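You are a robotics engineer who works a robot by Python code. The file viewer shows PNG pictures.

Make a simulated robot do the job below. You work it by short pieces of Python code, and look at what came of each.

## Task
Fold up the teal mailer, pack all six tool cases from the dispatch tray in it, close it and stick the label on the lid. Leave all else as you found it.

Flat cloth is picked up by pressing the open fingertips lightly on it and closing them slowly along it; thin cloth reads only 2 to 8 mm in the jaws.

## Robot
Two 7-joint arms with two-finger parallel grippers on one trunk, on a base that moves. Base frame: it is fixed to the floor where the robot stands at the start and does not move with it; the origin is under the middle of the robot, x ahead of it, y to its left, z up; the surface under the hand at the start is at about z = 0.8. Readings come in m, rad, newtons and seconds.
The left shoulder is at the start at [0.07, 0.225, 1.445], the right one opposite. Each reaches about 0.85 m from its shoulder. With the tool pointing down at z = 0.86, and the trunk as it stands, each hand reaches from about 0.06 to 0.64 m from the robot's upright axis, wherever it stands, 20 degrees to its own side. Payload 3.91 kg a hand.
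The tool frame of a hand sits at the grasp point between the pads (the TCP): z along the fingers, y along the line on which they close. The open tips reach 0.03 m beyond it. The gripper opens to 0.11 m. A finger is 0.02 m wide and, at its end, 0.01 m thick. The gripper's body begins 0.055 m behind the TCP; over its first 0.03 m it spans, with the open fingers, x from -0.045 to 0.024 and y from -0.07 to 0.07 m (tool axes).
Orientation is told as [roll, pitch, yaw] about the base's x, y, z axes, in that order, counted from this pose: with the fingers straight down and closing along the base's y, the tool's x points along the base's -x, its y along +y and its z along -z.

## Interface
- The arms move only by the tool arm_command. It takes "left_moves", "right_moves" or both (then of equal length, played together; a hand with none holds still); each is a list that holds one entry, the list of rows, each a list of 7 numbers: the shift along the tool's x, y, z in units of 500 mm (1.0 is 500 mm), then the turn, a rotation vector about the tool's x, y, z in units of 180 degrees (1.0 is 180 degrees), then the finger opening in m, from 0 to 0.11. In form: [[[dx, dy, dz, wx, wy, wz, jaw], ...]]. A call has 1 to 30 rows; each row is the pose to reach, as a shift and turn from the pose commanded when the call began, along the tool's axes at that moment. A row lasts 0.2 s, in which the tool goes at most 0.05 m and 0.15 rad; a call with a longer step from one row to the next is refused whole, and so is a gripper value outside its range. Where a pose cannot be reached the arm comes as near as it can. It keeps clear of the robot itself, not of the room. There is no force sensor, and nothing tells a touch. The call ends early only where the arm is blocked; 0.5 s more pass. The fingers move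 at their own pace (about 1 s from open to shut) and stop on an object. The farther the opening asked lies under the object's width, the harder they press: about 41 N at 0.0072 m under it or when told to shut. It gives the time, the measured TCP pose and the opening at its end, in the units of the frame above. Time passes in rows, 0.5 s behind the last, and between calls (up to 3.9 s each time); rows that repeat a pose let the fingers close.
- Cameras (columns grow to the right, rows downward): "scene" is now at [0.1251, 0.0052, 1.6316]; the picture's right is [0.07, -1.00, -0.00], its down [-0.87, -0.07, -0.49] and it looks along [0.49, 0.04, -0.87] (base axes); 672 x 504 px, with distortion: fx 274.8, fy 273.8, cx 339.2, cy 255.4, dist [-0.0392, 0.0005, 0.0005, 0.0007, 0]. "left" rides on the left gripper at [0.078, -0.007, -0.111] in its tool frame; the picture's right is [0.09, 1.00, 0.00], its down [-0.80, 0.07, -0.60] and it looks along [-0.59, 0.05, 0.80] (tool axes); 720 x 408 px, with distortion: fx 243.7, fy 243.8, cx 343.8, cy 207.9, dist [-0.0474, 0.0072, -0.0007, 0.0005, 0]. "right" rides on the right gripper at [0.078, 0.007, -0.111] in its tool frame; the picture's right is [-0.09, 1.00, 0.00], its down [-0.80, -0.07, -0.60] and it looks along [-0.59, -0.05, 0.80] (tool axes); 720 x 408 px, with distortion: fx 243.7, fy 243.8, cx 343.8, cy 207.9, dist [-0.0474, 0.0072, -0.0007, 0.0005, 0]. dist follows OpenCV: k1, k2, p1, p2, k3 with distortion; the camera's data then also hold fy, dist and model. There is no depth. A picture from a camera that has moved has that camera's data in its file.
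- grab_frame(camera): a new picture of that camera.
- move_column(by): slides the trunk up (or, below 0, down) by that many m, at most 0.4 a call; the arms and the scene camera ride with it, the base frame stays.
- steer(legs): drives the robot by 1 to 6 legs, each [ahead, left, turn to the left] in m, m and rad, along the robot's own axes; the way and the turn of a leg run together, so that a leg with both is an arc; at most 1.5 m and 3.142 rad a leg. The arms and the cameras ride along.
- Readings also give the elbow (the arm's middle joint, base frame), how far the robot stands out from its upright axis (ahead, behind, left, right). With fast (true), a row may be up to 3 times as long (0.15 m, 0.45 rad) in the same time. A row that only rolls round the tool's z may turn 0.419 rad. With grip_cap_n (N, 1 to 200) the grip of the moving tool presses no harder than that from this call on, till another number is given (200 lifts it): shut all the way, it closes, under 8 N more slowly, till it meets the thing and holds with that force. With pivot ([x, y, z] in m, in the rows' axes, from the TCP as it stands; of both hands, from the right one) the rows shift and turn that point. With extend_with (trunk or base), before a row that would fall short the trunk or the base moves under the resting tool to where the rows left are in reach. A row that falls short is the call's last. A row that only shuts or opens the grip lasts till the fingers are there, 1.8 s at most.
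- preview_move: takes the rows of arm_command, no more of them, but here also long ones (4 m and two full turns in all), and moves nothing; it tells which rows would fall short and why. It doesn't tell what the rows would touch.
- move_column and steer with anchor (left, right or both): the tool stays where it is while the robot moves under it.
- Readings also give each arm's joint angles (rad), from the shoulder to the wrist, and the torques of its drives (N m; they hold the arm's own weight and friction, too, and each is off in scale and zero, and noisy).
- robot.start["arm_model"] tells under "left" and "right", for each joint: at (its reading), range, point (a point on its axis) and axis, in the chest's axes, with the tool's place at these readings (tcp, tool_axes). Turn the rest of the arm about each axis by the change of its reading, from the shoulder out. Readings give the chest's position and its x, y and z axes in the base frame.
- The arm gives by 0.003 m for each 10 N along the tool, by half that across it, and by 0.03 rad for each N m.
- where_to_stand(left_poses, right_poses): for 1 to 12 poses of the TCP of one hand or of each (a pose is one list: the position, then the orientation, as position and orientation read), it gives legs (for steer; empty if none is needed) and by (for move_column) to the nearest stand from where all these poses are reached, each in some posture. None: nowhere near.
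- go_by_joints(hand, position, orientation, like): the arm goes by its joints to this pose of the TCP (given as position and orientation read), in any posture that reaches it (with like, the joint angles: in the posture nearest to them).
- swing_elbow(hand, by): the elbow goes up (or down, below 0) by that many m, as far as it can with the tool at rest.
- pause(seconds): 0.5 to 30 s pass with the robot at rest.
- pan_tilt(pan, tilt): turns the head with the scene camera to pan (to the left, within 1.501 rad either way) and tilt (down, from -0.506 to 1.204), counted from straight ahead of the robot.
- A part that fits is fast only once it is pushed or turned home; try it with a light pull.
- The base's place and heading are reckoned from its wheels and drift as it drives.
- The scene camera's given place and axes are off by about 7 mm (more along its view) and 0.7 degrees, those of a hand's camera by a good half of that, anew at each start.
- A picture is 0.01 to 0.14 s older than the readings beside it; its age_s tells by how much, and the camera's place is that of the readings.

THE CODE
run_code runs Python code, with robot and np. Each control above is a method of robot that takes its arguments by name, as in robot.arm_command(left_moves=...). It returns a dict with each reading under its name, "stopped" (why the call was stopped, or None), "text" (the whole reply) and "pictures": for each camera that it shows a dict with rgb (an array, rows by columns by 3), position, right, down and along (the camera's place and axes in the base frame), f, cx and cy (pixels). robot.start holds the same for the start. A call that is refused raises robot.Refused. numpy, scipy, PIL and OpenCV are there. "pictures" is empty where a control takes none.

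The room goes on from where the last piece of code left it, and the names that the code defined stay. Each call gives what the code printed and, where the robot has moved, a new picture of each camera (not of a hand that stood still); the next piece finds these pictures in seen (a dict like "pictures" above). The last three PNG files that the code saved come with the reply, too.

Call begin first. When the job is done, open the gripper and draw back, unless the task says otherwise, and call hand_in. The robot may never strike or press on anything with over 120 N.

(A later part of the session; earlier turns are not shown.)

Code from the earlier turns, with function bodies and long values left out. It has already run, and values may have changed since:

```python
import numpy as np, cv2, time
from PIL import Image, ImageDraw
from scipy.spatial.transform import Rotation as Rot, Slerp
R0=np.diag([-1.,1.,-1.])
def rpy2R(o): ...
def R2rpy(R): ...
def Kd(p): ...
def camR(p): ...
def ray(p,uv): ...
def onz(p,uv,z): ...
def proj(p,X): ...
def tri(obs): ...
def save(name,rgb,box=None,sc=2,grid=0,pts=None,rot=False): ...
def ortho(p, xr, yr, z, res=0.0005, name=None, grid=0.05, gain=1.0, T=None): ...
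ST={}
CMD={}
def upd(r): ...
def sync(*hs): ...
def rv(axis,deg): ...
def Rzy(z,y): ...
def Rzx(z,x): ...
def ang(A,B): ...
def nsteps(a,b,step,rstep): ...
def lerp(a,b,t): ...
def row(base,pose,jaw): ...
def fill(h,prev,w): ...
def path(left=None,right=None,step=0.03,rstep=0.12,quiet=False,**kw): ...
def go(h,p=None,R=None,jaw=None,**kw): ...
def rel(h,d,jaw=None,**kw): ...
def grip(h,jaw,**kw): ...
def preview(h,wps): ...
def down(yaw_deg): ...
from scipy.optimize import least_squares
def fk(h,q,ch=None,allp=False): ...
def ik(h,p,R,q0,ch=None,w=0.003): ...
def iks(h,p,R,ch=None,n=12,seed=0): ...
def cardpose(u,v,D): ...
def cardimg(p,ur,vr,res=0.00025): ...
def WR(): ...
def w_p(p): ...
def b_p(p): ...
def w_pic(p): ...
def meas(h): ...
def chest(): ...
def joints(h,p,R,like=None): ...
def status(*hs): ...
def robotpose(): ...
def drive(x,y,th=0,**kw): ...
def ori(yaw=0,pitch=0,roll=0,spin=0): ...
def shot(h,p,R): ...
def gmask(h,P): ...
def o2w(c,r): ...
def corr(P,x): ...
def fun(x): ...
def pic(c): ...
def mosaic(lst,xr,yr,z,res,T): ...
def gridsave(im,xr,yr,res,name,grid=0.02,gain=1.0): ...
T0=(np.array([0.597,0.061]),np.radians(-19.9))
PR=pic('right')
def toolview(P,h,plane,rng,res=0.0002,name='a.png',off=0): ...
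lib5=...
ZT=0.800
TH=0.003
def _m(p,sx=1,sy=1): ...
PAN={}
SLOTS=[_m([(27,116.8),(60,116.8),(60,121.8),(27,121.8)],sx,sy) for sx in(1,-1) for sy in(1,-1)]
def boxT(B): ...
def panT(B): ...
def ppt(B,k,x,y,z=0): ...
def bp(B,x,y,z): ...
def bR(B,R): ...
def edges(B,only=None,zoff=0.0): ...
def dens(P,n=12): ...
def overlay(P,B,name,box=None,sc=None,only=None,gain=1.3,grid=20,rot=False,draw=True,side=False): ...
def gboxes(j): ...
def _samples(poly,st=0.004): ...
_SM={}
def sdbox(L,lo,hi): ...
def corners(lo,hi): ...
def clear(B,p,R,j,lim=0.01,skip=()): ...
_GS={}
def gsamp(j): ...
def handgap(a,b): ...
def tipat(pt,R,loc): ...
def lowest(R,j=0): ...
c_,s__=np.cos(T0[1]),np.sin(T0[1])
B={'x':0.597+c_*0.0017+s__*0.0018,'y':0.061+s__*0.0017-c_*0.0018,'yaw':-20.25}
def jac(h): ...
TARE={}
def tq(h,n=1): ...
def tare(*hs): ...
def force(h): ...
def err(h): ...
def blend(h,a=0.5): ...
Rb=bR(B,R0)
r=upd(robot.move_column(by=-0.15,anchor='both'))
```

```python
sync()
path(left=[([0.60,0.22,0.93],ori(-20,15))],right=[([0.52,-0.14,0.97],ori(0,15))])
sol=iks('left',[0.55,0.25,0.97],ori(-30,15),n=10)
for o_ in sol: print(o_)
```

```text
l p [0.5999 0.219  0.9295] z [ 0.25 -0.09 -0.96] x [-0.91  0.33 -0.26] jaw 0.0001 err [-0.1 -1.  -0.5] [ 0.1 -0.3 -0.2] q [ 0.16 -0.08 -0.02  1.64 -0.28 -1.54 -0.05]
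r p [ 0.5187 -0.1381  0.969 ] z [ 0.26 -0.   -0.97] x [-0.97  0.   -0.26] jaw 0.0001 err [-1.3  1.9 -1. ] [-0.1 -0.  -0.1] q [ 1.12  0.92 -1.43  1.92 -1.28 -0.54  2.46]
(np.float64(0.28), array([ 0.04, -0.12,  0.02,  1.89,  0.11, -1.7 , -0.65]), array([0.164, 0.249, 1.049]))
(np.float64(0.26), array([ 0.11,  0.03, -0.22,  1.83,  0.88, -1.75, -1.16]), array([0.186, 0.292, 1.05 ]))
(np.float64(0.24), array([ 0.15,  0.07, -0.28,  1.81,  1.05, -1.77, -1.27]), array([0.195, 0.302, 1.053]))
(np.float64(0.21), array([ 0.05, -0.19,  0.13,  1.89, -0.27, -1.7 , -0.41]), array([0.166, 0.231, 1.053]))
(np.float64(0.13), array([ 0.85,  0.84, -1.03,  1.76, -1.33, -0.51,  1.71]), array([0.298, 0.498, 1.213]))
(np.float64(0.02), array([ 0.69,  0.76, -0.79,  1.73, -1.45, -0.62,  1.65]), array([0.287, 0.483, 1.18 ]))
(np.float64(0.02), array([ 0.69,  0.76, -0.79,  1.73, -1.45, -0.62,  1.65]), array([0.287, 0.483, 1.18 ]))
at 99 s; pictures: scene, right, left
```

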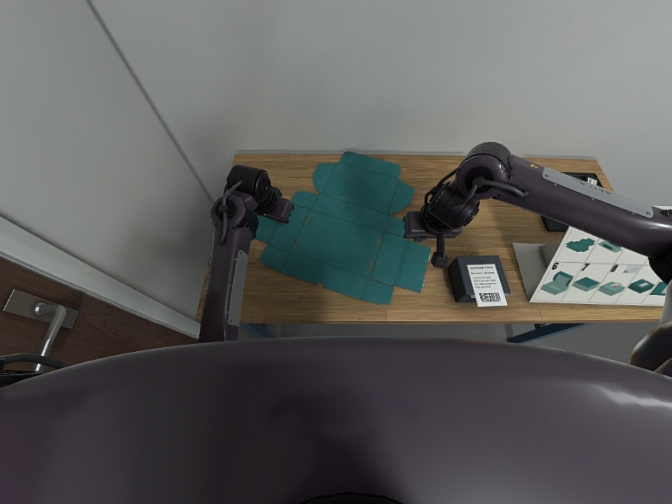

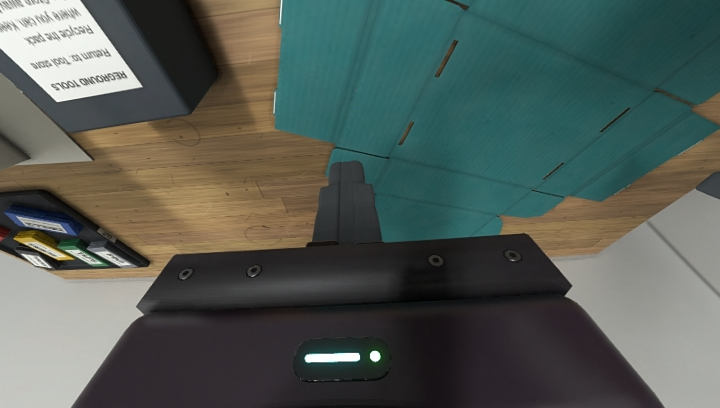

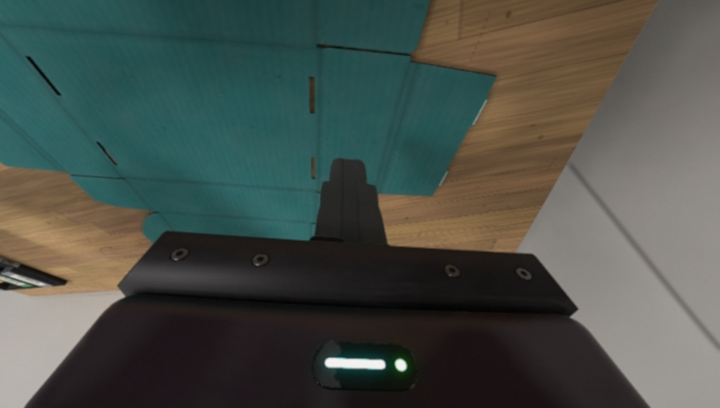

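```python
joints('left',[0.55,0.25,0.97],ori(-30,15),like=[1.2,0.95,-1.45,1.78,-1.15,-0.35,1.75])
def probe(h,d,fmax=4,n=12,st=0.001,verbose=True):
    d=np.array(d,float); d/=np.linalg.norm(d)
    rel(h,d*st,quiet=True); tare(h); out=[]
    for i in range(n):
        if not rel(h,d*st,quiet=True): break
        f=force(h); out.append((round(float(CMD[h][0]@d),4),round(float(-f@d),1)))
        if -f@d>fmax: break
    if verbose: print(h,'probe',out,'err',err(h).round(1))
    return -f@d
RL=bR(B,ori(-10,0));RR=bR(B,ori(30,0))
path(left=[(bp(B,-0.02,0.10,0.09),RL,0),(bp(B,-0.02,0.10,0.042),RL,0)],right=[(bp(B,0.02,-0.10,0.09),RR,0),(bp(B,0.02,-0.10,0.042),RR,0)])
blend('left');blend('right')
path(left=[(bp(B,-0.02,0.10,0.038),RL,0)],right=[(bp(B,0.02,-0.10,0.038),RR,0)])
probe('left',[0,0,-1]);probe('right',[0,0,-1])
```

```text
l p [0.5492 0.2497 0.9704] z [ 0.22 -0.13 -0.97] x [-0.84  0.49 -0.26] jaw 0.0001 err [-0.8 -0.3  0.4] [-0.1  0.1 -0.2] q [ 1.14  0.91 -1.42  1.81 -1.18 -0.37  1.82]
l p [0.6157 0.1611 0.8413] z [ 0. -0. -1.] x [-0.86  0.5  -0.  ] jaw 0.0001 err [ 1.9  1.6 -0.7] [-0.1 -0.1  0.1] q [ 1.11  0.19 -1.56  0.81 -1.19 -0.27  1.6 ]
r p [ 0.5819 -0.0409  0.8416] z [-0.01 -0.   -1.  ] x [-0.99 -0.17  0.01] jaw 0.0001 err [-0.2  1.1 -0.4] [-0.1  0.3 -0.1] q [ 1.08  0.31 -1.55  1.04 -1.21 -0.33  2.07]
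l p [0.6142 0.1604 0.8381] z [ 0. -0. -1.] x [-0.86  0.5  -0.  ] jaw 0.0001 err [0.4 1.  0.1] [-0.1 -0.2  0.1] q [ 1.11  0.19 -1.56  0.8  -1.18 -0.27  1.6 ]
r p [ 0.581  -0.0412  0.8383] z [-0. -0. -1.] x [-0.99 -0.17  0.  ] jaw 0.0001 err [-1.1  0.8  0.3] [-0.   0.2 -0.1] q [ 1.08  0.31 -1.55  1.03 -1.2  -0.33  2.06]
left probe [(-0.836, -0.6), (-0.835, -0.8), (-0.834, -0.7), (-0.833, -0.9), (-0.832, -0.1), (-0.831, 6.0)] err [-0.8  0.   1.9]
right probe [(-0.836, -1.1), (-0.835, 0.3), (-0.834, -0.0), (-0.833, -0.3), (-0.832, 0.6), (-0.831, 2.1), (-0.83, 5.8)] err [-0.2  0.6  3. ]
at 112 s; pictures: scene, right, left
```

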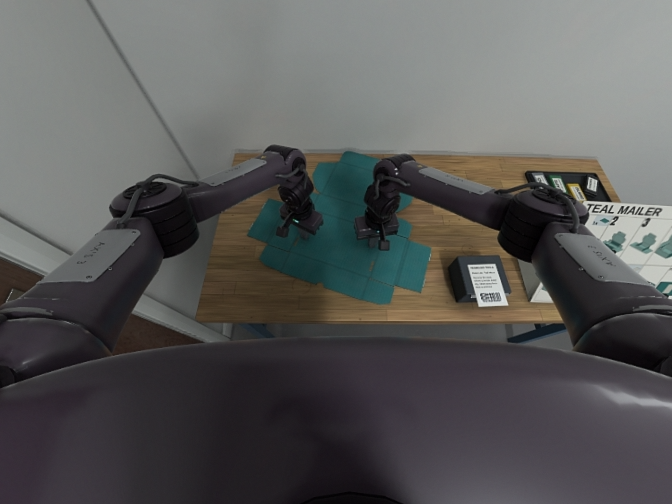

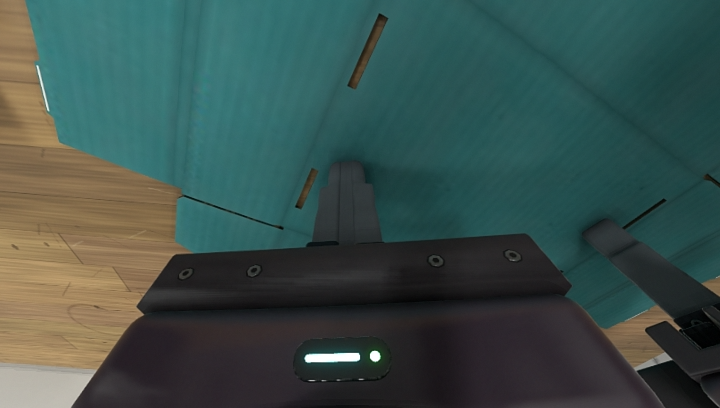

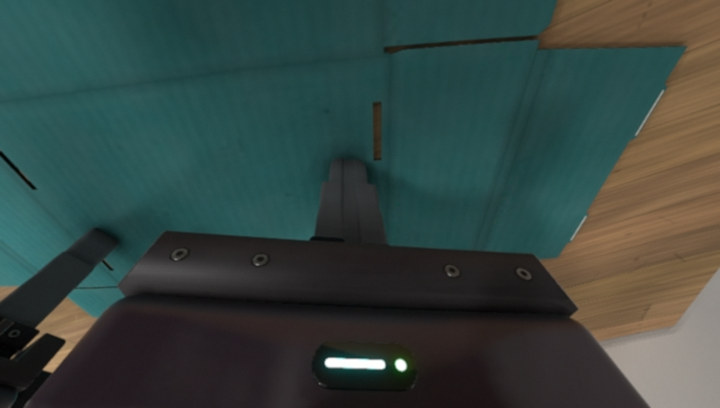

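```python
def carry(h,B0,B1,pose=None):
    p,R=pose if pose is not None else CMD[h]
    Rz=rv([0,0,1],B1['yaw']-B0['yaw']+1e-9)
    return (Rz@(p-np.array([B0['x'],B0['y'],0]))+np.array([B1['x'],B1['y'],0]),Rz@R)
B1=dict(B,x=0.56)
Bs=[B1]+[dict(B,x=0.56-0.07*t,y=B['y']+(0.07-B['y'])*t,yaw=B['yaw']*(1-t)) for t in np.linspace(0.1,1,10)]
path(left=[carry('left',B,b) for b in Bs],right=[carry('right',B,b) for b in Bs],step=0.008)
print(force('left'),force('right'))
B=Bs[-1]
overlay(pic('right'),B,'a.png');overlay(pic('scene'),B,'b.png')
```

```text
l p [0.4684 0.1693 0.8334] z [-0.  0. -1.] x [-0.99  0.17  0.  ] jaw 0.0001 err [-1.6 -0.7  2.4] [0.1 0.  0.2] q [ 0.9   0.52 -1.49  1.5  -1.23 -0.55  2.26]
r p [ 0.51   -0.0302  0.8332] z [ 0. -0. -1.] x [-0.86 -0.5  -0.  ] jaw 0.0001 err [ 0.  -0.2  3.2] [-0.2 -0.2  0.2] q [ 1.05  0.41 -1.65  1.35 -1.17 -0.4   1.92]
[2.8299 0.134  3.5854] [ 3.2627 -2.0925 10.4407]
at 118 s; pictures: scene, right, left, a.png, b.png
```

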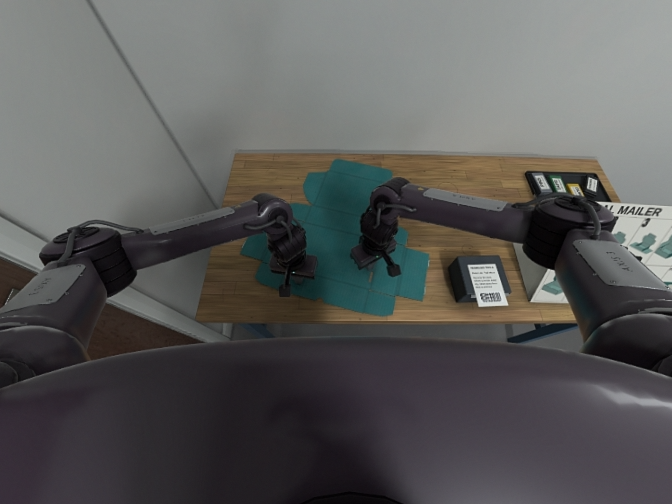

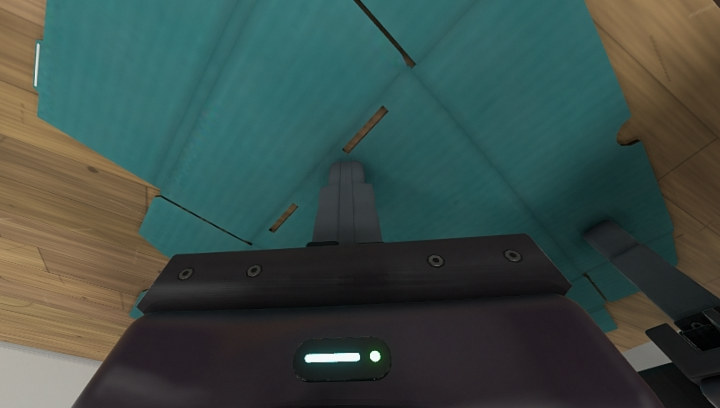

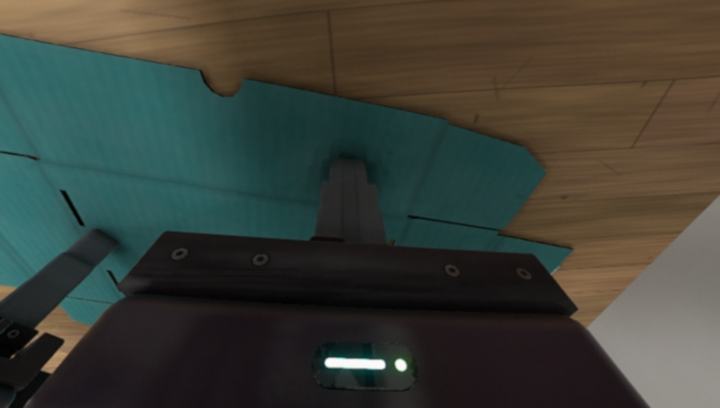

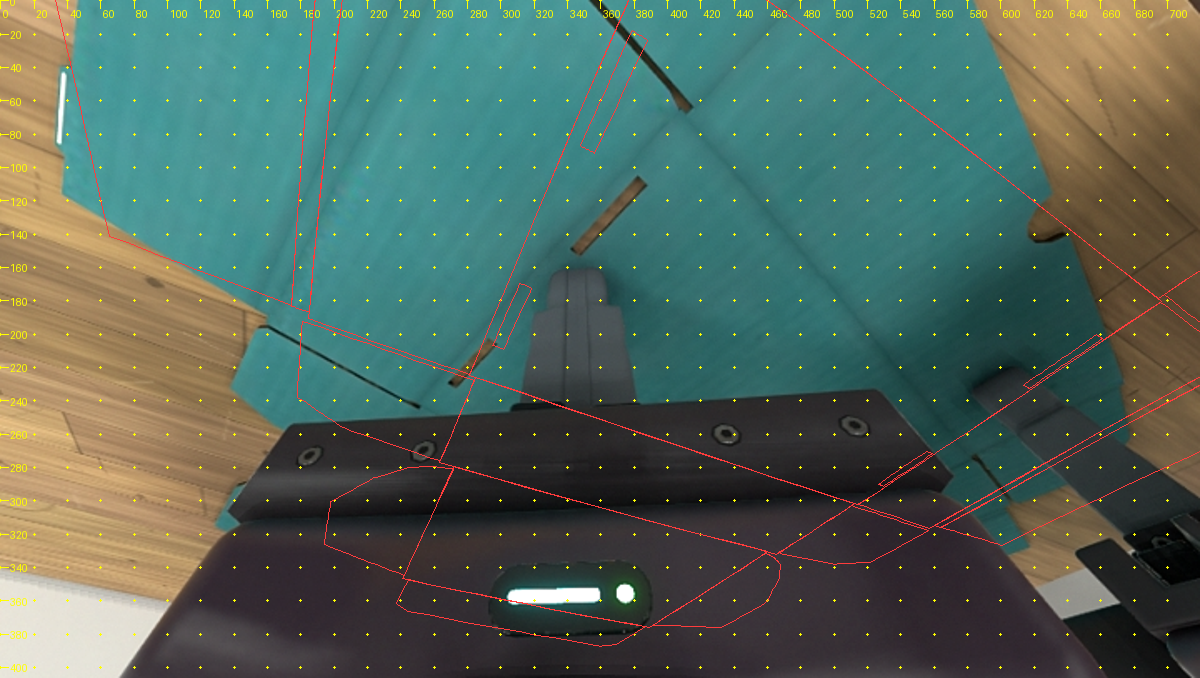

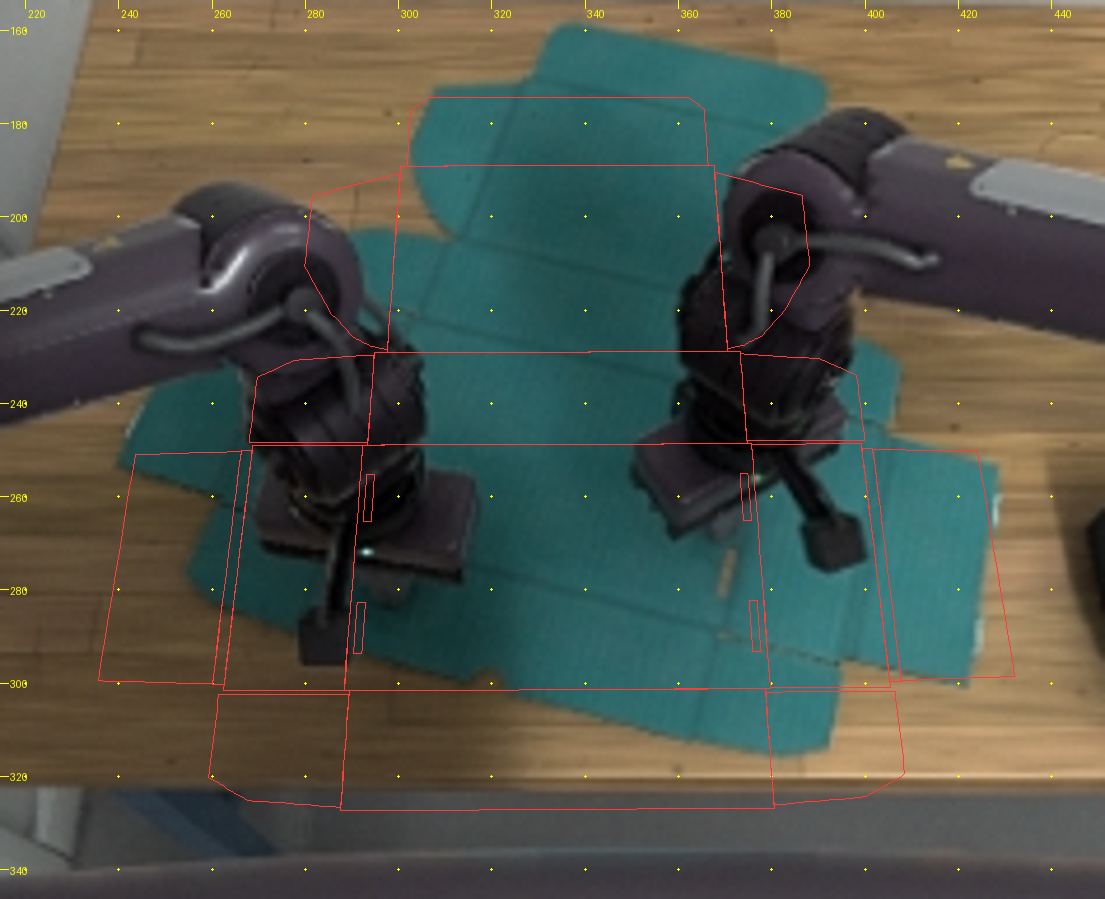

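```python
lib6=r'''
from scipy.optimize import minimize
from scipy import ndimage as ndi
def classes(P):
    f=cv2.GaussianBlur(np.asarray(P['rgb']).astype(np.float32),(0,0),0.6); r,g,b=f[...,0],f[...,1],f[...,2]
    t=(g+b-2*r)/(g+b+2*r+20)
    wood=((r-b)/(r+b+20)>0.12)&(r>45); teal=(t>0.13)&(g>25)
    return teal,wood,t
def rmask(P,B,box,ss=3):
    m=np.zeros(((box[3]-box[1])*ss,(box[2]-box[0])*ss),np.uint8)
    for k,e in edges(B,zoff=0.001):
        uv=proj(P,dens(e,8)); uv=uv[uv[:,0]>-5e3]
        if len(uv)<3 or k=='slot': continue
        cv2.fillPoly(m,[np.round(((uv+.5-box[:2])*ss-.5)*16).astype(np.int32)],255,shift=4)
    return cv2.resize(m,(box[2]-box[0],box[3]-box[1]),interpolation=cv2.INTER_AREA)/255.
def fitmask(Ps,B,keys=('x','y','yaw'),scale=1.0,bg=False):
    D=[]
    for P in Ps:
        teal,wood,t=classes(P); ys,xs=np.nonzero(teal); H,W=teal.shape
        box=np.array([max(0,xs.min()-25),max(0,ys.min()-25),min(W,xs.max()+25),min(H,ys.max()+25)])
        if bg: wood=wood|((np.asarray(P['rgb']).min(2)>95)&(t<0.06))
        sl=np.s_[box[1]:box[3],box[0]:box[2]]; D.append((P,box,teal[sl],wood[sl]))
    u=np.array([0.01 if k in('x','y','dz') else (3 if k in('yaw','rx','ry') else 10) for k in keys])*scale; x0=np.array([B.get(k,0) for k in keys],float)
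    def f(x):
        b=dict(B,**dict(zip(keys,x0+x*u))); c=0
        for P,box,teal,wood in D:
            m=rmask(P,b,box); c+=(1-m)[teal].sum()+m[wood].sum()
        return c
    n=len(keys); o=minimize(f,np.zeros(n),method='Nelder-Mead',options={'initial_simplex':np.r_[np.zeros((1,n)),np.eye(n)],'xatol':0.02,'fatol':1,'maxfev':120*n})
    b=dict(B,**{k:round(float(v),4) for k,v in zip(keys,x0+o.x*u)}); print('fit',{k:b[k] for k in keys},round(o.fun)); return b
def fitpts(obs,B,keys):
    """obs: (P,panel,x_mm,y_mm,(u,v))"""
    def f(x):
        b=dict(B,**dict(zip(keys,x))); T=panT(b)
        r=[proj(P,T[k][0]@np.array([px/1000,py/1000,0])+T[k][1])-np.array(uv) for P,k,px,py,uv in obs]
        return np.concatenate(r+[[(x[i]-B.get(k,0))*(20 if k in('x','y','dz') else 0.01) for i,k in enumerate(keys)]])
    o=least_squares(f,[B.get(k,0) for k in keys],x_scale=[0.001 if k in('x','y','dz') else 1 for k in keys])
    b=dict(B,**{k:round(float(v),4) for k,v in zip(keys,o.x)}); print('fit',{k:b[k] for k in keys},o.fun[:2*len(obs)].round(1)); return b
'''
open('lib6.py','w').write(lib6); exec(lib6)
path(left=[(CMD['left'][0]+[0,0,0.03],),([0.52,0.22,0.95],ori(-30,5))],right=[(CMD['right'][0]+[0,0,0.03],),([0.47,-0.06,0.95],ori(10,5))])
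blend('left');blend('right')
PS,PL,PR=pic('scene'),pic('left'),pic('right')
B=fitmask([PS],dict(B,x=0.555,yaw=-12));B=fitmask([PL,PR],B,scale=0.3)
overlay(PR,B,'a.png');overlay(PL,B,'b.png')
```

```text
l p [0.5217 0.2198 0.9521] z [ 0.07 -0.04 -1.  ] x [-0.86  0.5  -0.08] jaw 0.0001 err [ 1.7 -0.2  2.1] [0.1 0.2 0.1] q [ 1.27  0.73 -1.61  1.74 -1.29 -0.3   2.01]
r p [ 0.4702 -0.0594  0.9511] z [ 0.08  0.01 -1.  ] x [-0.98 -0.18 -0.08] jaw 0.0001 err [0.2 0.6 1.1] [-0.   0.1  0.1] q [ 1.31  0.67 -1.71  1.9  -1.3  -0.37  2.59]
fit {'x': 0.5556, 'y': 0.0694, 'yaw': -15.8622} 1230
fit {'x': 0.5553, 'y': 0.0702, 'yaw': -15.8629} 5004
at 119 s; pictures: scene, right, left, a.png, b.png
```

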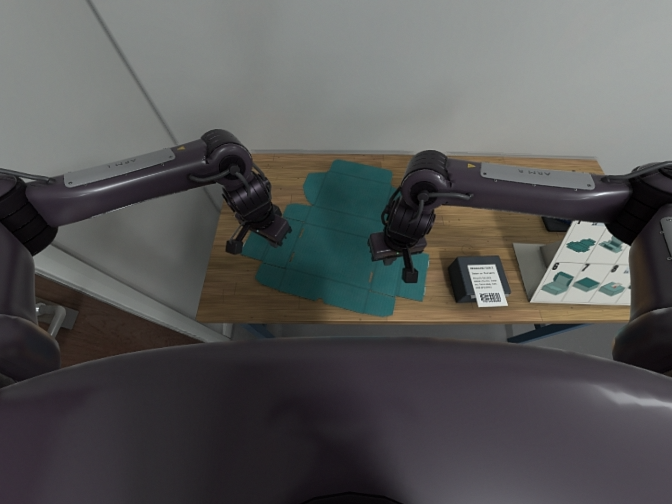

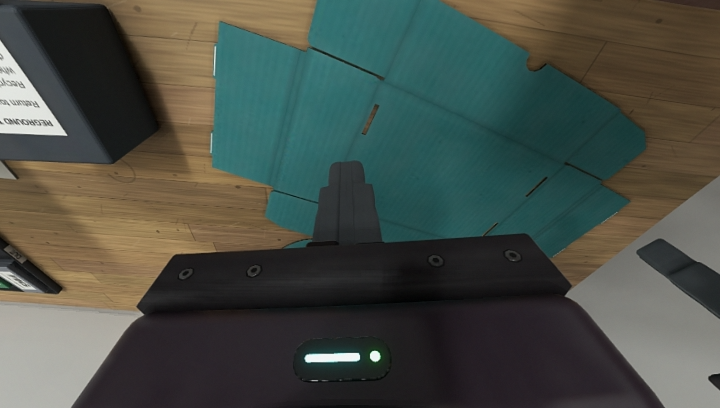

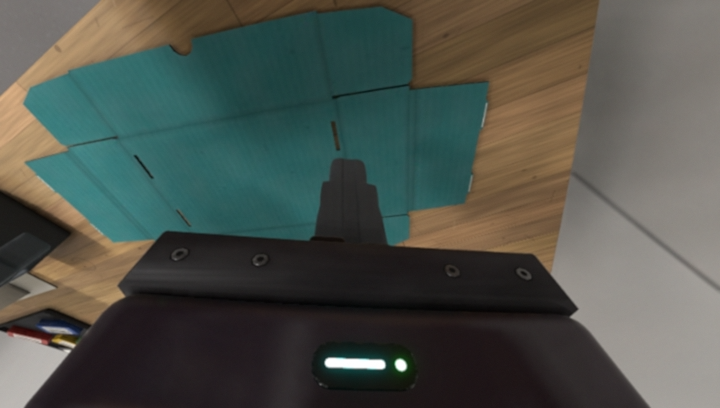

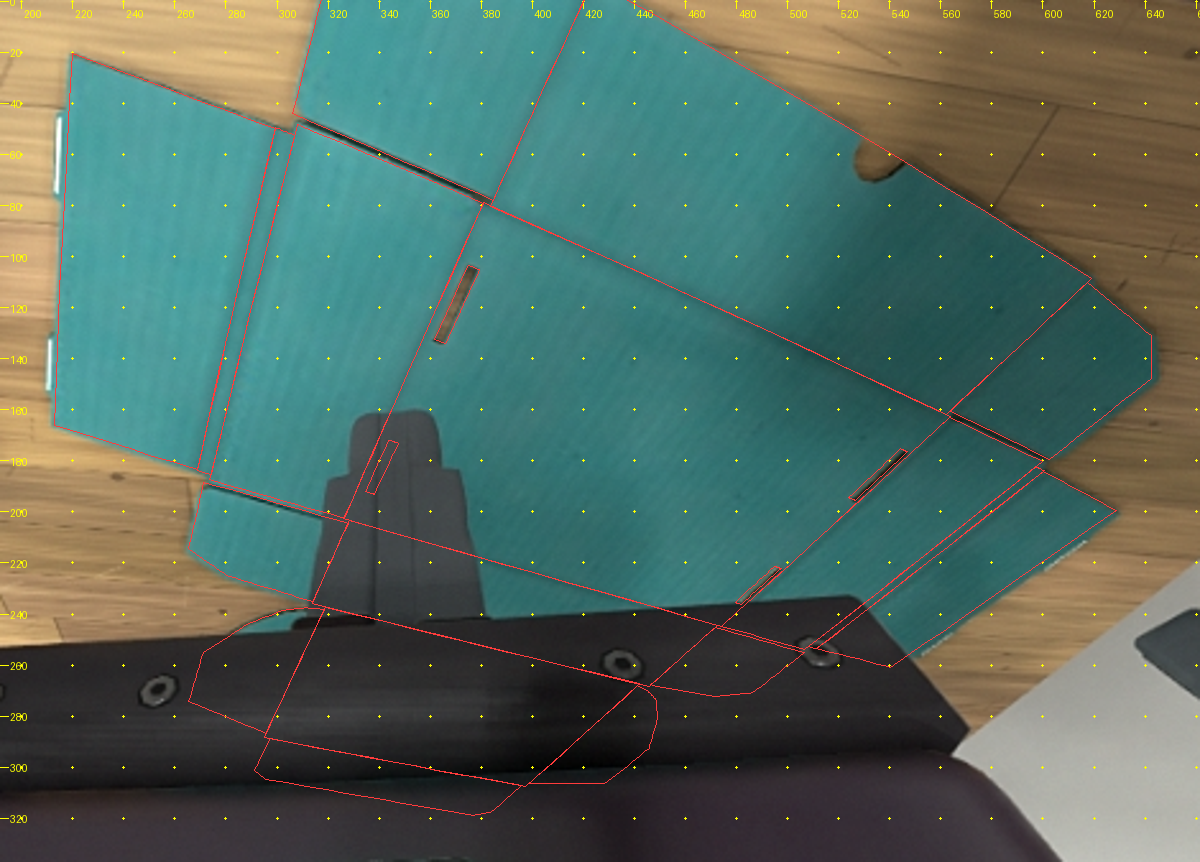

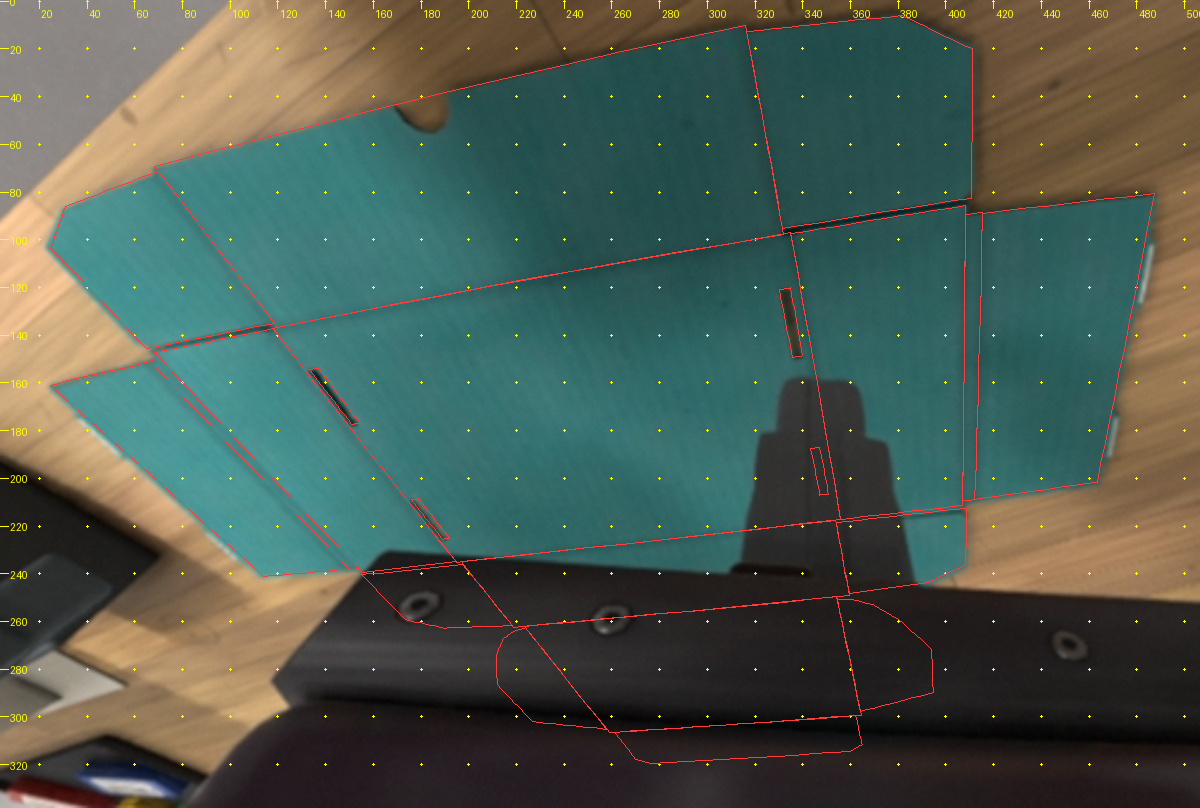

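```python
def holdpose(B,x,y,R,h=0.0,j=0,z0=TH):
    """TCP such that the lowest finger corner is h above z0, tip centre over (x,y)"""
    p=tipat(bp(B,x,y,0),R,[0,0,0.03]); p[2]=ZT+z0+h-lowest(R,j); return p
RL=bR(B,ori(0,0,-25,-90)); pL=holdpose(B,0.01,0.07,RL)
RR=bR(B,ori(0,4,0,90)); J=0.10
def padpose(x,y,z,R,j,sgn=1): return tipat(bp(B,x,y,z),R,[0,sgn*j/2,0.03])
pR=padpose(-0.158,-0.045,0.002,RR,J)
print(clear(B,pL,RL,0),clear(B,pR,RR,J),[handgap((pL,RL,0),(padpose(x,-0.045,z,RR,J),RR,J)) for x,z in((-.155,0),(-.08,.06),(-.03,.04))])
path(left=[(pL+[0,0,0.06],RL,0),(pL+[0,0,0.008],)],right=[(pR+[0,0,0.07],RR,J),(pR+[0,0,0.012],)])
blend('left');blend('right')
go('left',pL+[0,0,0.004]); probe('left',[0,0,-1],12)
go('right',pR+[0,0,0.004]); probe('right',[0,0,-1],2.0,st=0.0007)
overlay(pic('right'),B,'a.png',box=(120,40,600,260))
```

```text
{'base': ('tip-', 0.3), 'table': ('tip+', 3.0)} {'base': ('tip-', 6.0), 'F': ('tip+', 3.7), 'table': ('tip+', 1.3)} [np.float64(83.7), np.float64(78.6), np.float64(69.2)]
l p [0.5872 0.146  0.8407] z [-0.11 -0.41 -0.91] x [ 0.25  0.87 -0.42] jaw 0.0001 err [-0.3 -1.  -1.7] [ 0.1 -0.1  0. ] q [ 1.19  0.36 -1.84  0.98 -0.88  0.32  0.38]
r p [0.4345 0.0576 0.8469] z [ 0.07 -0.02 -1.  ] x [-0.28 -0.96  0.  ] jaw 0.0997 err [-2.5  0.5 -0.5] [-0.2  0.  -0.2] q [ 1.25  0.16 -2.    1.55 -1.09 -0.38  1.67]
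l p [0.5882 0.1478 0.8377] z [-0.11 -0.41 -0.91] x [ 0.25  0.87 -0.42] jaw 0.0001 err [ 0.7  0.8 -0.7] [ 0. -0.  0.] q [ 1.19  0.36 -1.84  0.97 -0.88  0.32  0.38]
left probe [(-0.8364, -0.2), (-0.8354, -0.3), (-0.8344, -0.4), (-0.8334, 2.3), (-0.8324, 6.2), (-0.8314, 4.1), (-0.8304, 8.6), (-0.8294, 10.2), (-0.8284, 13.3)] err [0.8 0.2 6.1]
r p [0.4373 0.0579 0.8397] z [ 0.07 -0.02 -1.  ] x [-0.28 -0.96  0.  ] jaw 0.0997 err [0.3 0.8 0.3] [-0.1  0.  -0.1] q [ 1.24  0.16 -2.01  1.52 -1.07 -0.38  1.64]
right probe [(-0.838, -1.0), (-0.8373, -0.0), (-0.8366, -0.1), (-0.8359, -0.0), (-0.8352, -0.6), (-0.8345, 0.1), (-0.8338, 0.6), (-0.8331, 0.4), (-0.8324, 3.0)] err [ 1.6 -0.6  1.2]
at 134 s; pictures: scene, right, left, a.png
```

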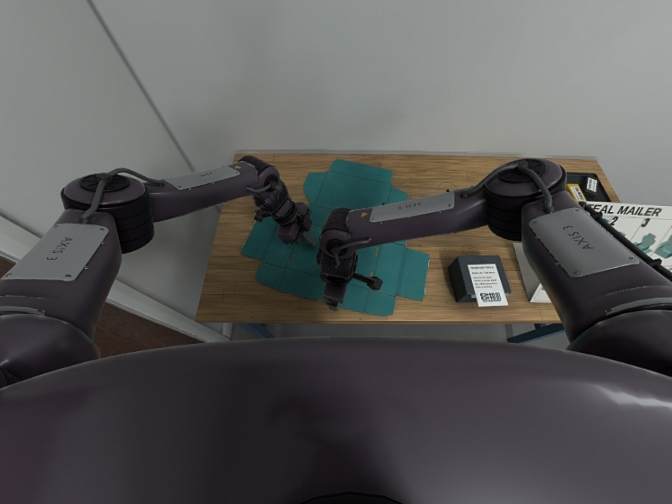

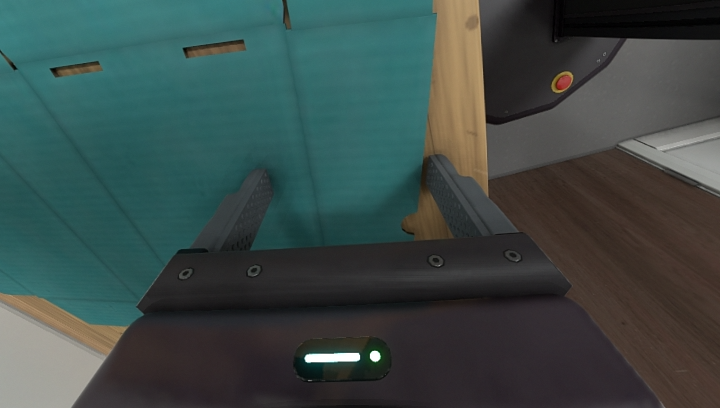

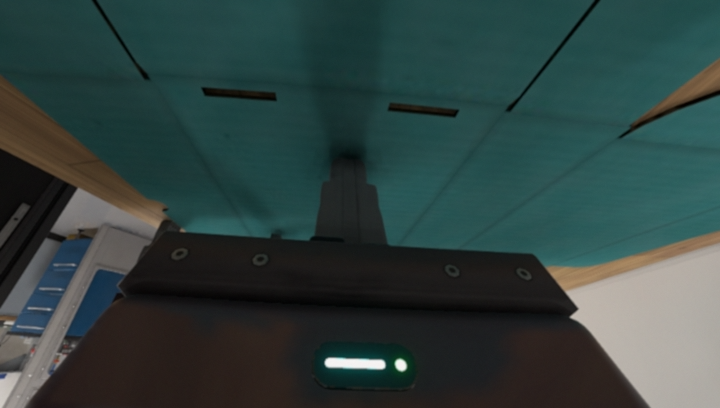

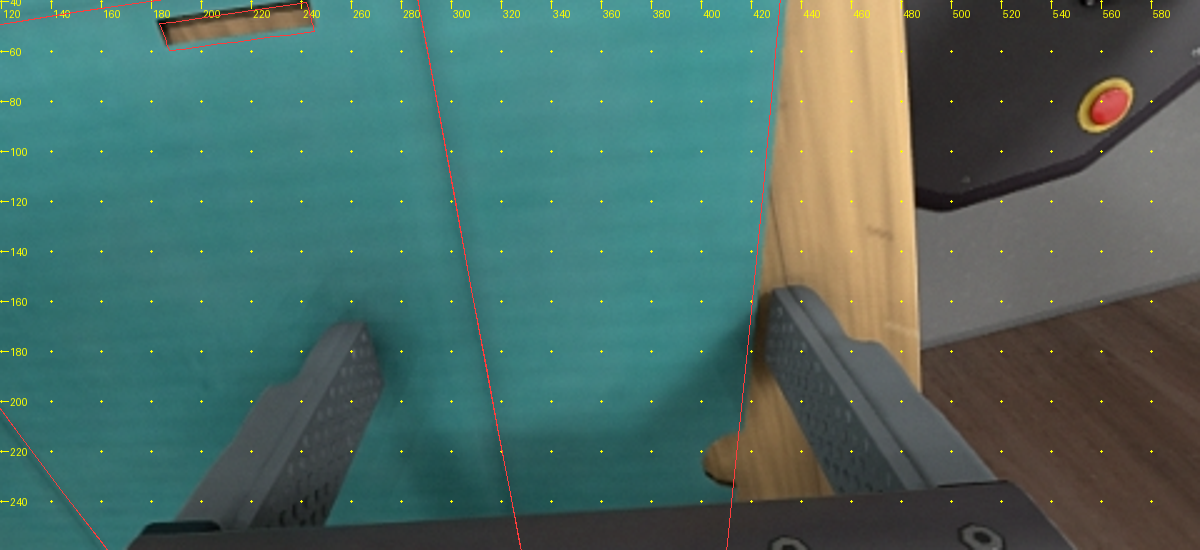

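```python
ex=bR(B,np.eye(3))[:,0]; ey=bR(B,np.eye(3))[:,1]; ez=np.array([0,0,1.])
rel('right',[0,0,0.0006],quiet=True)
probe('right',ex,4.5,n=10,st=0.0008)
print(force('right'))
p0=CMD['right'][0].copy()
def arc(p0,d,r,ths,shrink=0.0): return [p0+d*(r-(r-shrink*np.sin(np.radians(t)))*np.cos(np.radians(t)))+ez*(r-shrink*np.sin(np.radians(t)))*np.sin(np.radians(t)) for t in ths]
path(right=[(p,) for p in arc(p0,ex,0.0705,[3,6,9,12,15])]); print(force('right'))
save('a.png',pic('right'),(120,40,600,260),2.5)
```

```text
right probe [(0.4064, -0.0), (0.4072, 0.4), (0.408, 1.9), (0.4088, 1.8), (0.4096, 2.0), (0.4104, 2.2), (0.4112, 2.9), (0.412, 4.3), (0.4128, 5.8)] err [-1.4  1.1  0.2]
[-5.6429  1.4634 -0.01  ]
r p [0.4484 0.0546 0.8508] z [ 0.07 -0.02 -1.  ] x [-0.28 -0.96  0.  ] jaw 0.0998 err [ 1.4  0.4 -0.5] [ 0.1 -0.   0. ] q [ 1.26  0.18 -1.99  1.53 -1.09 -0.36  1.63]
[ 3.503  -0.2127 -4.3679]
at 141 s; pictures: scene, right, a.png
```

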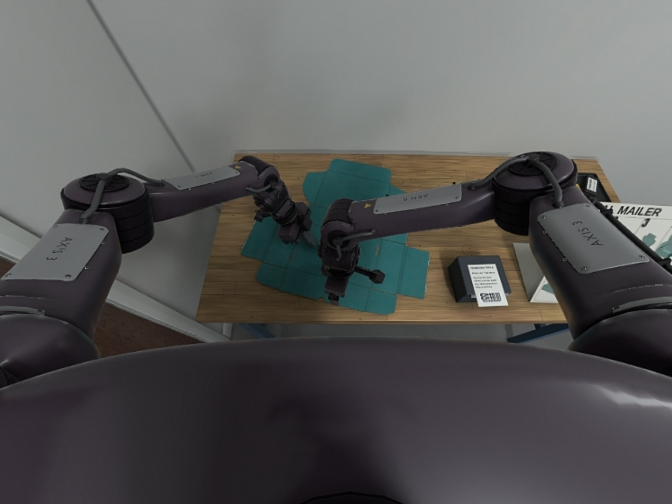

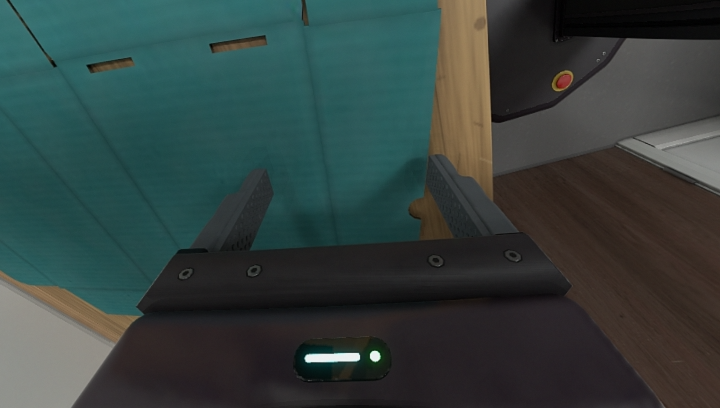

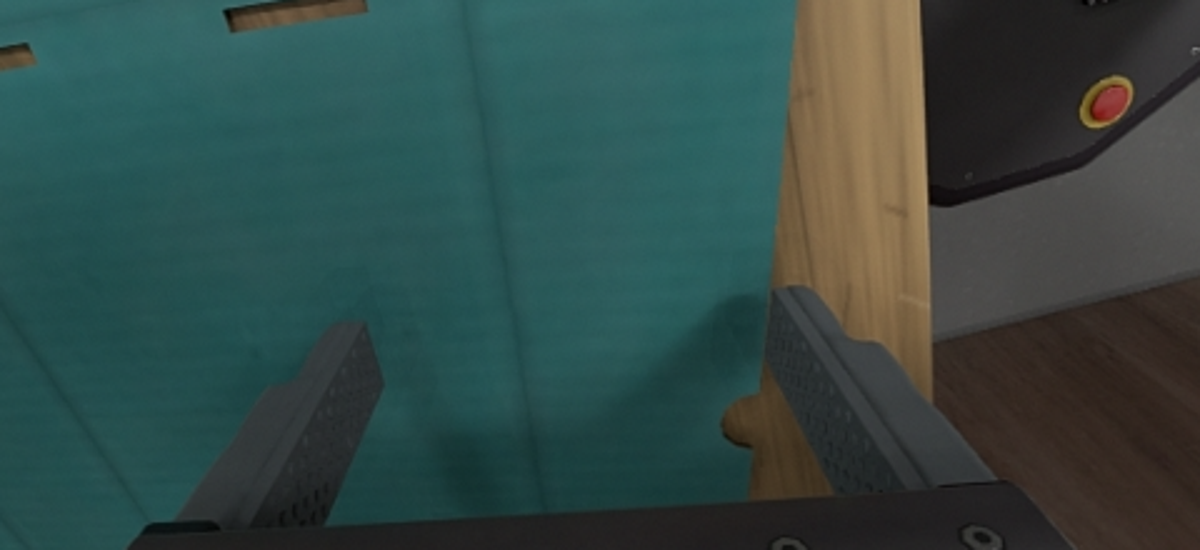

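```python
PR=pic('right');PL=pic('left');PS=pic('scene')
b=fitmask([PR,PL,PS],dict(B,F=8),keys=('x','y','yaw','F'),scale=0.4)
overlay(PR,b,'a.png',box=(0,0,600,260));save('b.png',PL,(60,100,400,260),3.5)
```

```text
fit {'x': 0.5582, 'y': 0.0703, 'yaw': -15.4108, 'F': 3.2695} 12031
at 141 s; pictures: a.png, b.png
```

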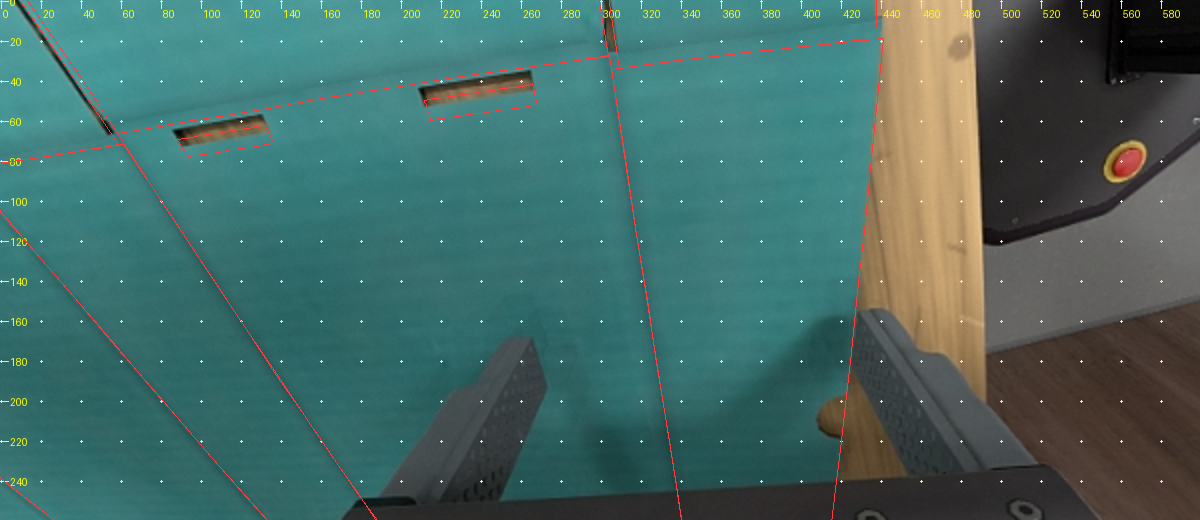

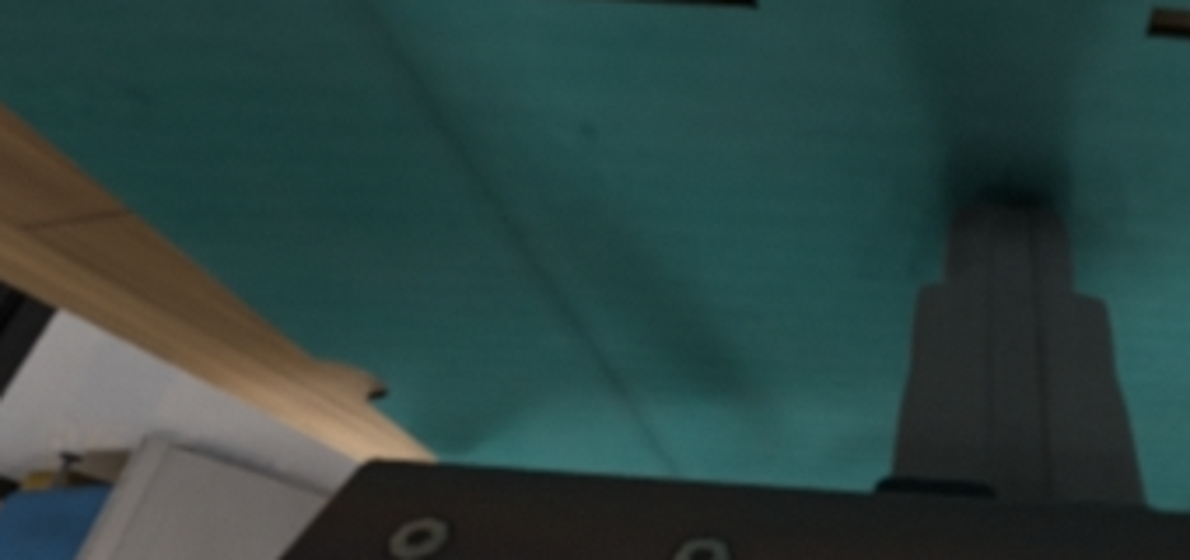

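```python
path(left=[(CMD['left'][0]+[0,0,0.05],)],right=[(CMD['right'][0]+[0,0,0.05],)],quiet=True)
PR=pic('right');PL=pic('left');PS=pic('scene')
B=fitmask([PR,PL,PS],B,scale=0.4)
RL=bR(B,ori(0,0,-35,-90)); pL=holdpose(B,0.02,-0.03,RL)
RR=bR(B,ori(0,6,0,90)); J=0.06
pR=padpose(-0.158,-0.03,0.002,RR,J)
print(clear(B,pL,RL,0),clear(B,pR,RR,J),[handgap((pL,RL,0),(padpose(x,-0.03,z,RR,J),RR,J)) for x,z in((-.155,0),(-.13,.05),(-.08,.06),(-.04,.04))])
overlay(PR,B,'a.png',box=(0,0,600,260))
```

```text
fit {'x': 0.5563, 'y': 0.0696, 'yaw': -14.9884} 9983
{'base': ('tip+', 0.0), 'table': ('tip+', 3.0)} {'base': ('tip-', 8.4), 'F': ('tip+', 3.7), 'table': ('tip+', 1.0)} [np.float64(30.4), np.float64(25.1), np.float64(3.9), np.float64(-4.1)]
at 142 s; pictures: scene, right, left, a.png
```

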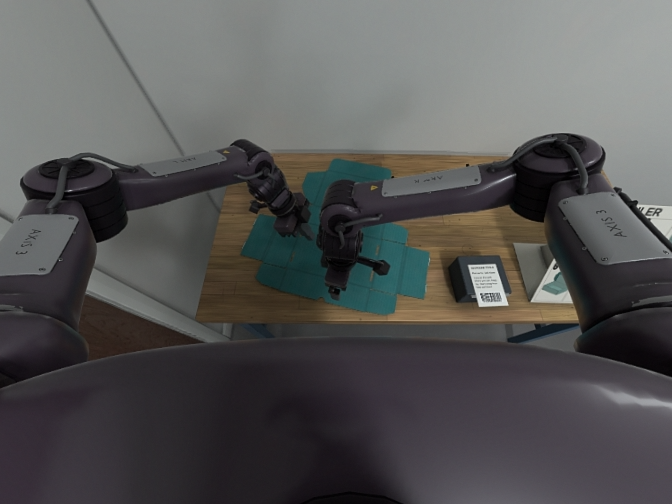

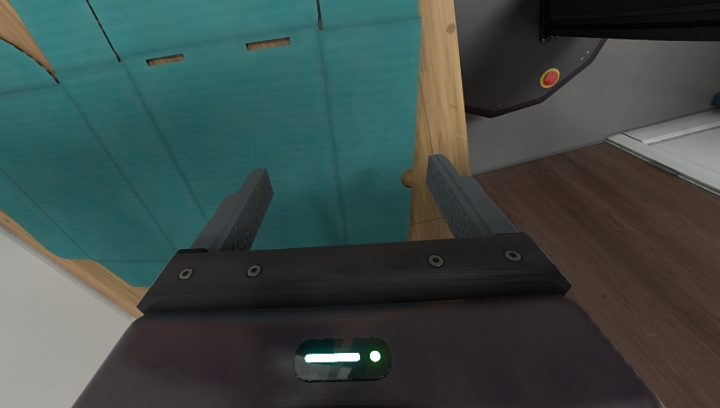

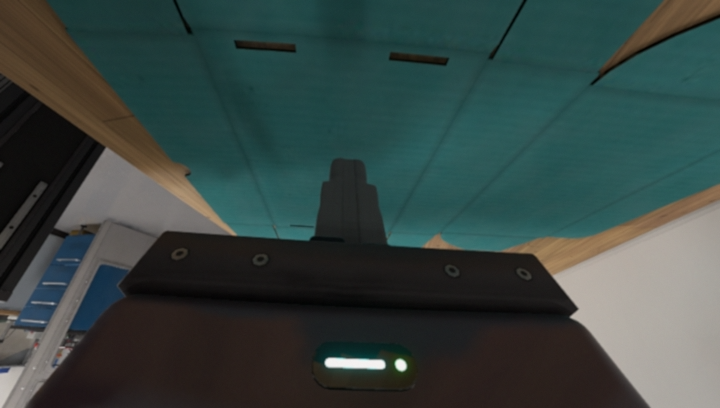

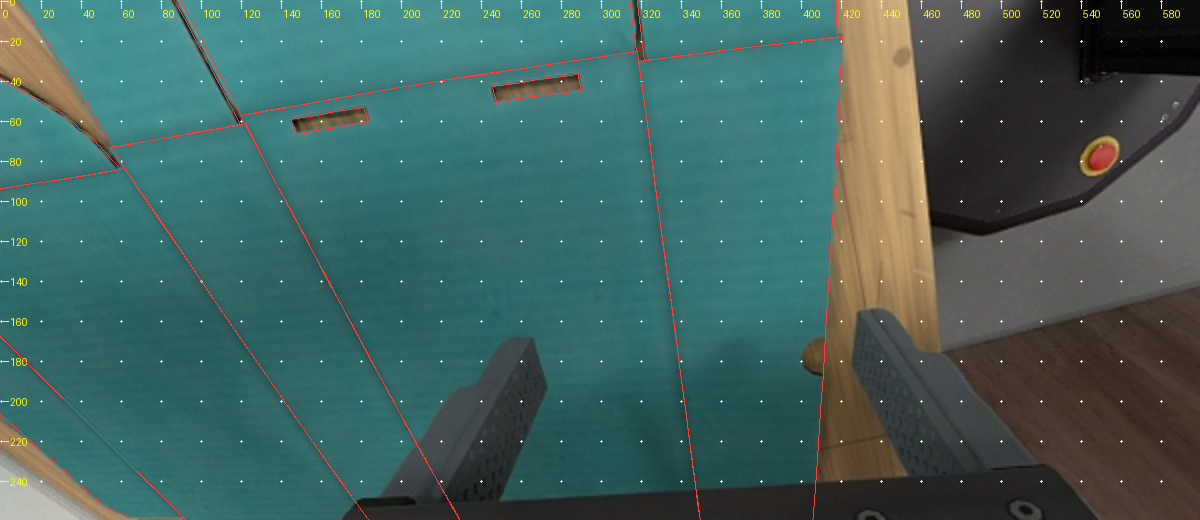

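```python
pL=holdpose(B,0.02,-0.038,RL)
path(left=[(pL+[0,0,0.05],RL,0),(pL+[0,0,0.003],)],right=[(pR+[0,0,0.05],RR,J),(pR+[0,0,0.003],)])
probe('left',[0,0,-1],16,n=14)
probe('right',[0,0,-1],2.0,st=0.0007)
rel('right',[0,0,0.0005],quiet=True)
ex=bR(B,np.eye(3))[:,0]; ey=bR(B,np.eye(3))[:,1]
probe('right',ex,9,n=12,st=0.0008)
P1=pic('right')
p0=CMD['right'][0].copy()
path(right=[(p,) for p in arc(p0,ex,0.0705,[4,8,12,16],0.002)]); print(force('right'))
P2=pic('right')
save('a.png',P1,(200,40,520,260),3);save('b.png',P2,(200,40,520,260),3)
```

```text
l p [0.5695 0.0424 0.8359] z [-0.15 -0.55 -0.82] x [ 0.21  0.79 -0.57] jaw 0.0001 err [-0.7 -1.9 -0.4] [-0.  -0.1  0. ] q [ 1.11  0.2  -1.78  0.88 -0.8   0.39  0.45]
r p [0.4219 0.0735 0.8355] z [ 0.1  -0.03 -0.99] x [-0.26 -0.97  0.  ] jaw 0.06 err [ 0.2 -1.1 -2.5] [-0.2 -0.1 -0. ] q [ 1.21  0.1  -2.02  1.52 -1.09 -0.44  1.68]
left probe [(-0.8343, 0.5), (-0.8333, 0.7), (-0.8323, 3.4), (-0.8313, 6.8), (-0.8303, 9.6), (-0.8293, 12.1), (-0.8283, 12.7), (-0.8273, 17.1)] err [0.1 0.3 4.6]
right probe [(-0.8366, -1.7), (-0.8359, -0.8), (-0.8352, -2.5), (-0.8345, 2.9)] err [ 2.  -0.2 -1.8]
right probe [(0.3897, -2.2), (0.3905, -1.6), (0.3913, -2.0), (0.3921, -2.1), (0.3929, -1.2), (0.3937, -0.8), (0.3945, 0.6), (0.3953, 1.7), (0.3961, 1.7), (0.3969, 3.8), (0.3977, 3.7), (0.3985, 4.6)] err [-0.5  0.9 -1.7]
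r p [0.4377 0.0713 0.8533] z [ 0.1  -0.03 -0.99] x [-0.26 -0.97  0.  ] jaw 0.06 err [ 2.8  0.2 -1. ] [-0.2 -0.  -0. ] q [ 1.25  0.13 -1.98  1.53 -1.12 -0.41  1.67]
[ 1.7103 -0.0905 -1.3776]
at 157 s; pictures: scene, right, left, a.png, b.png
```

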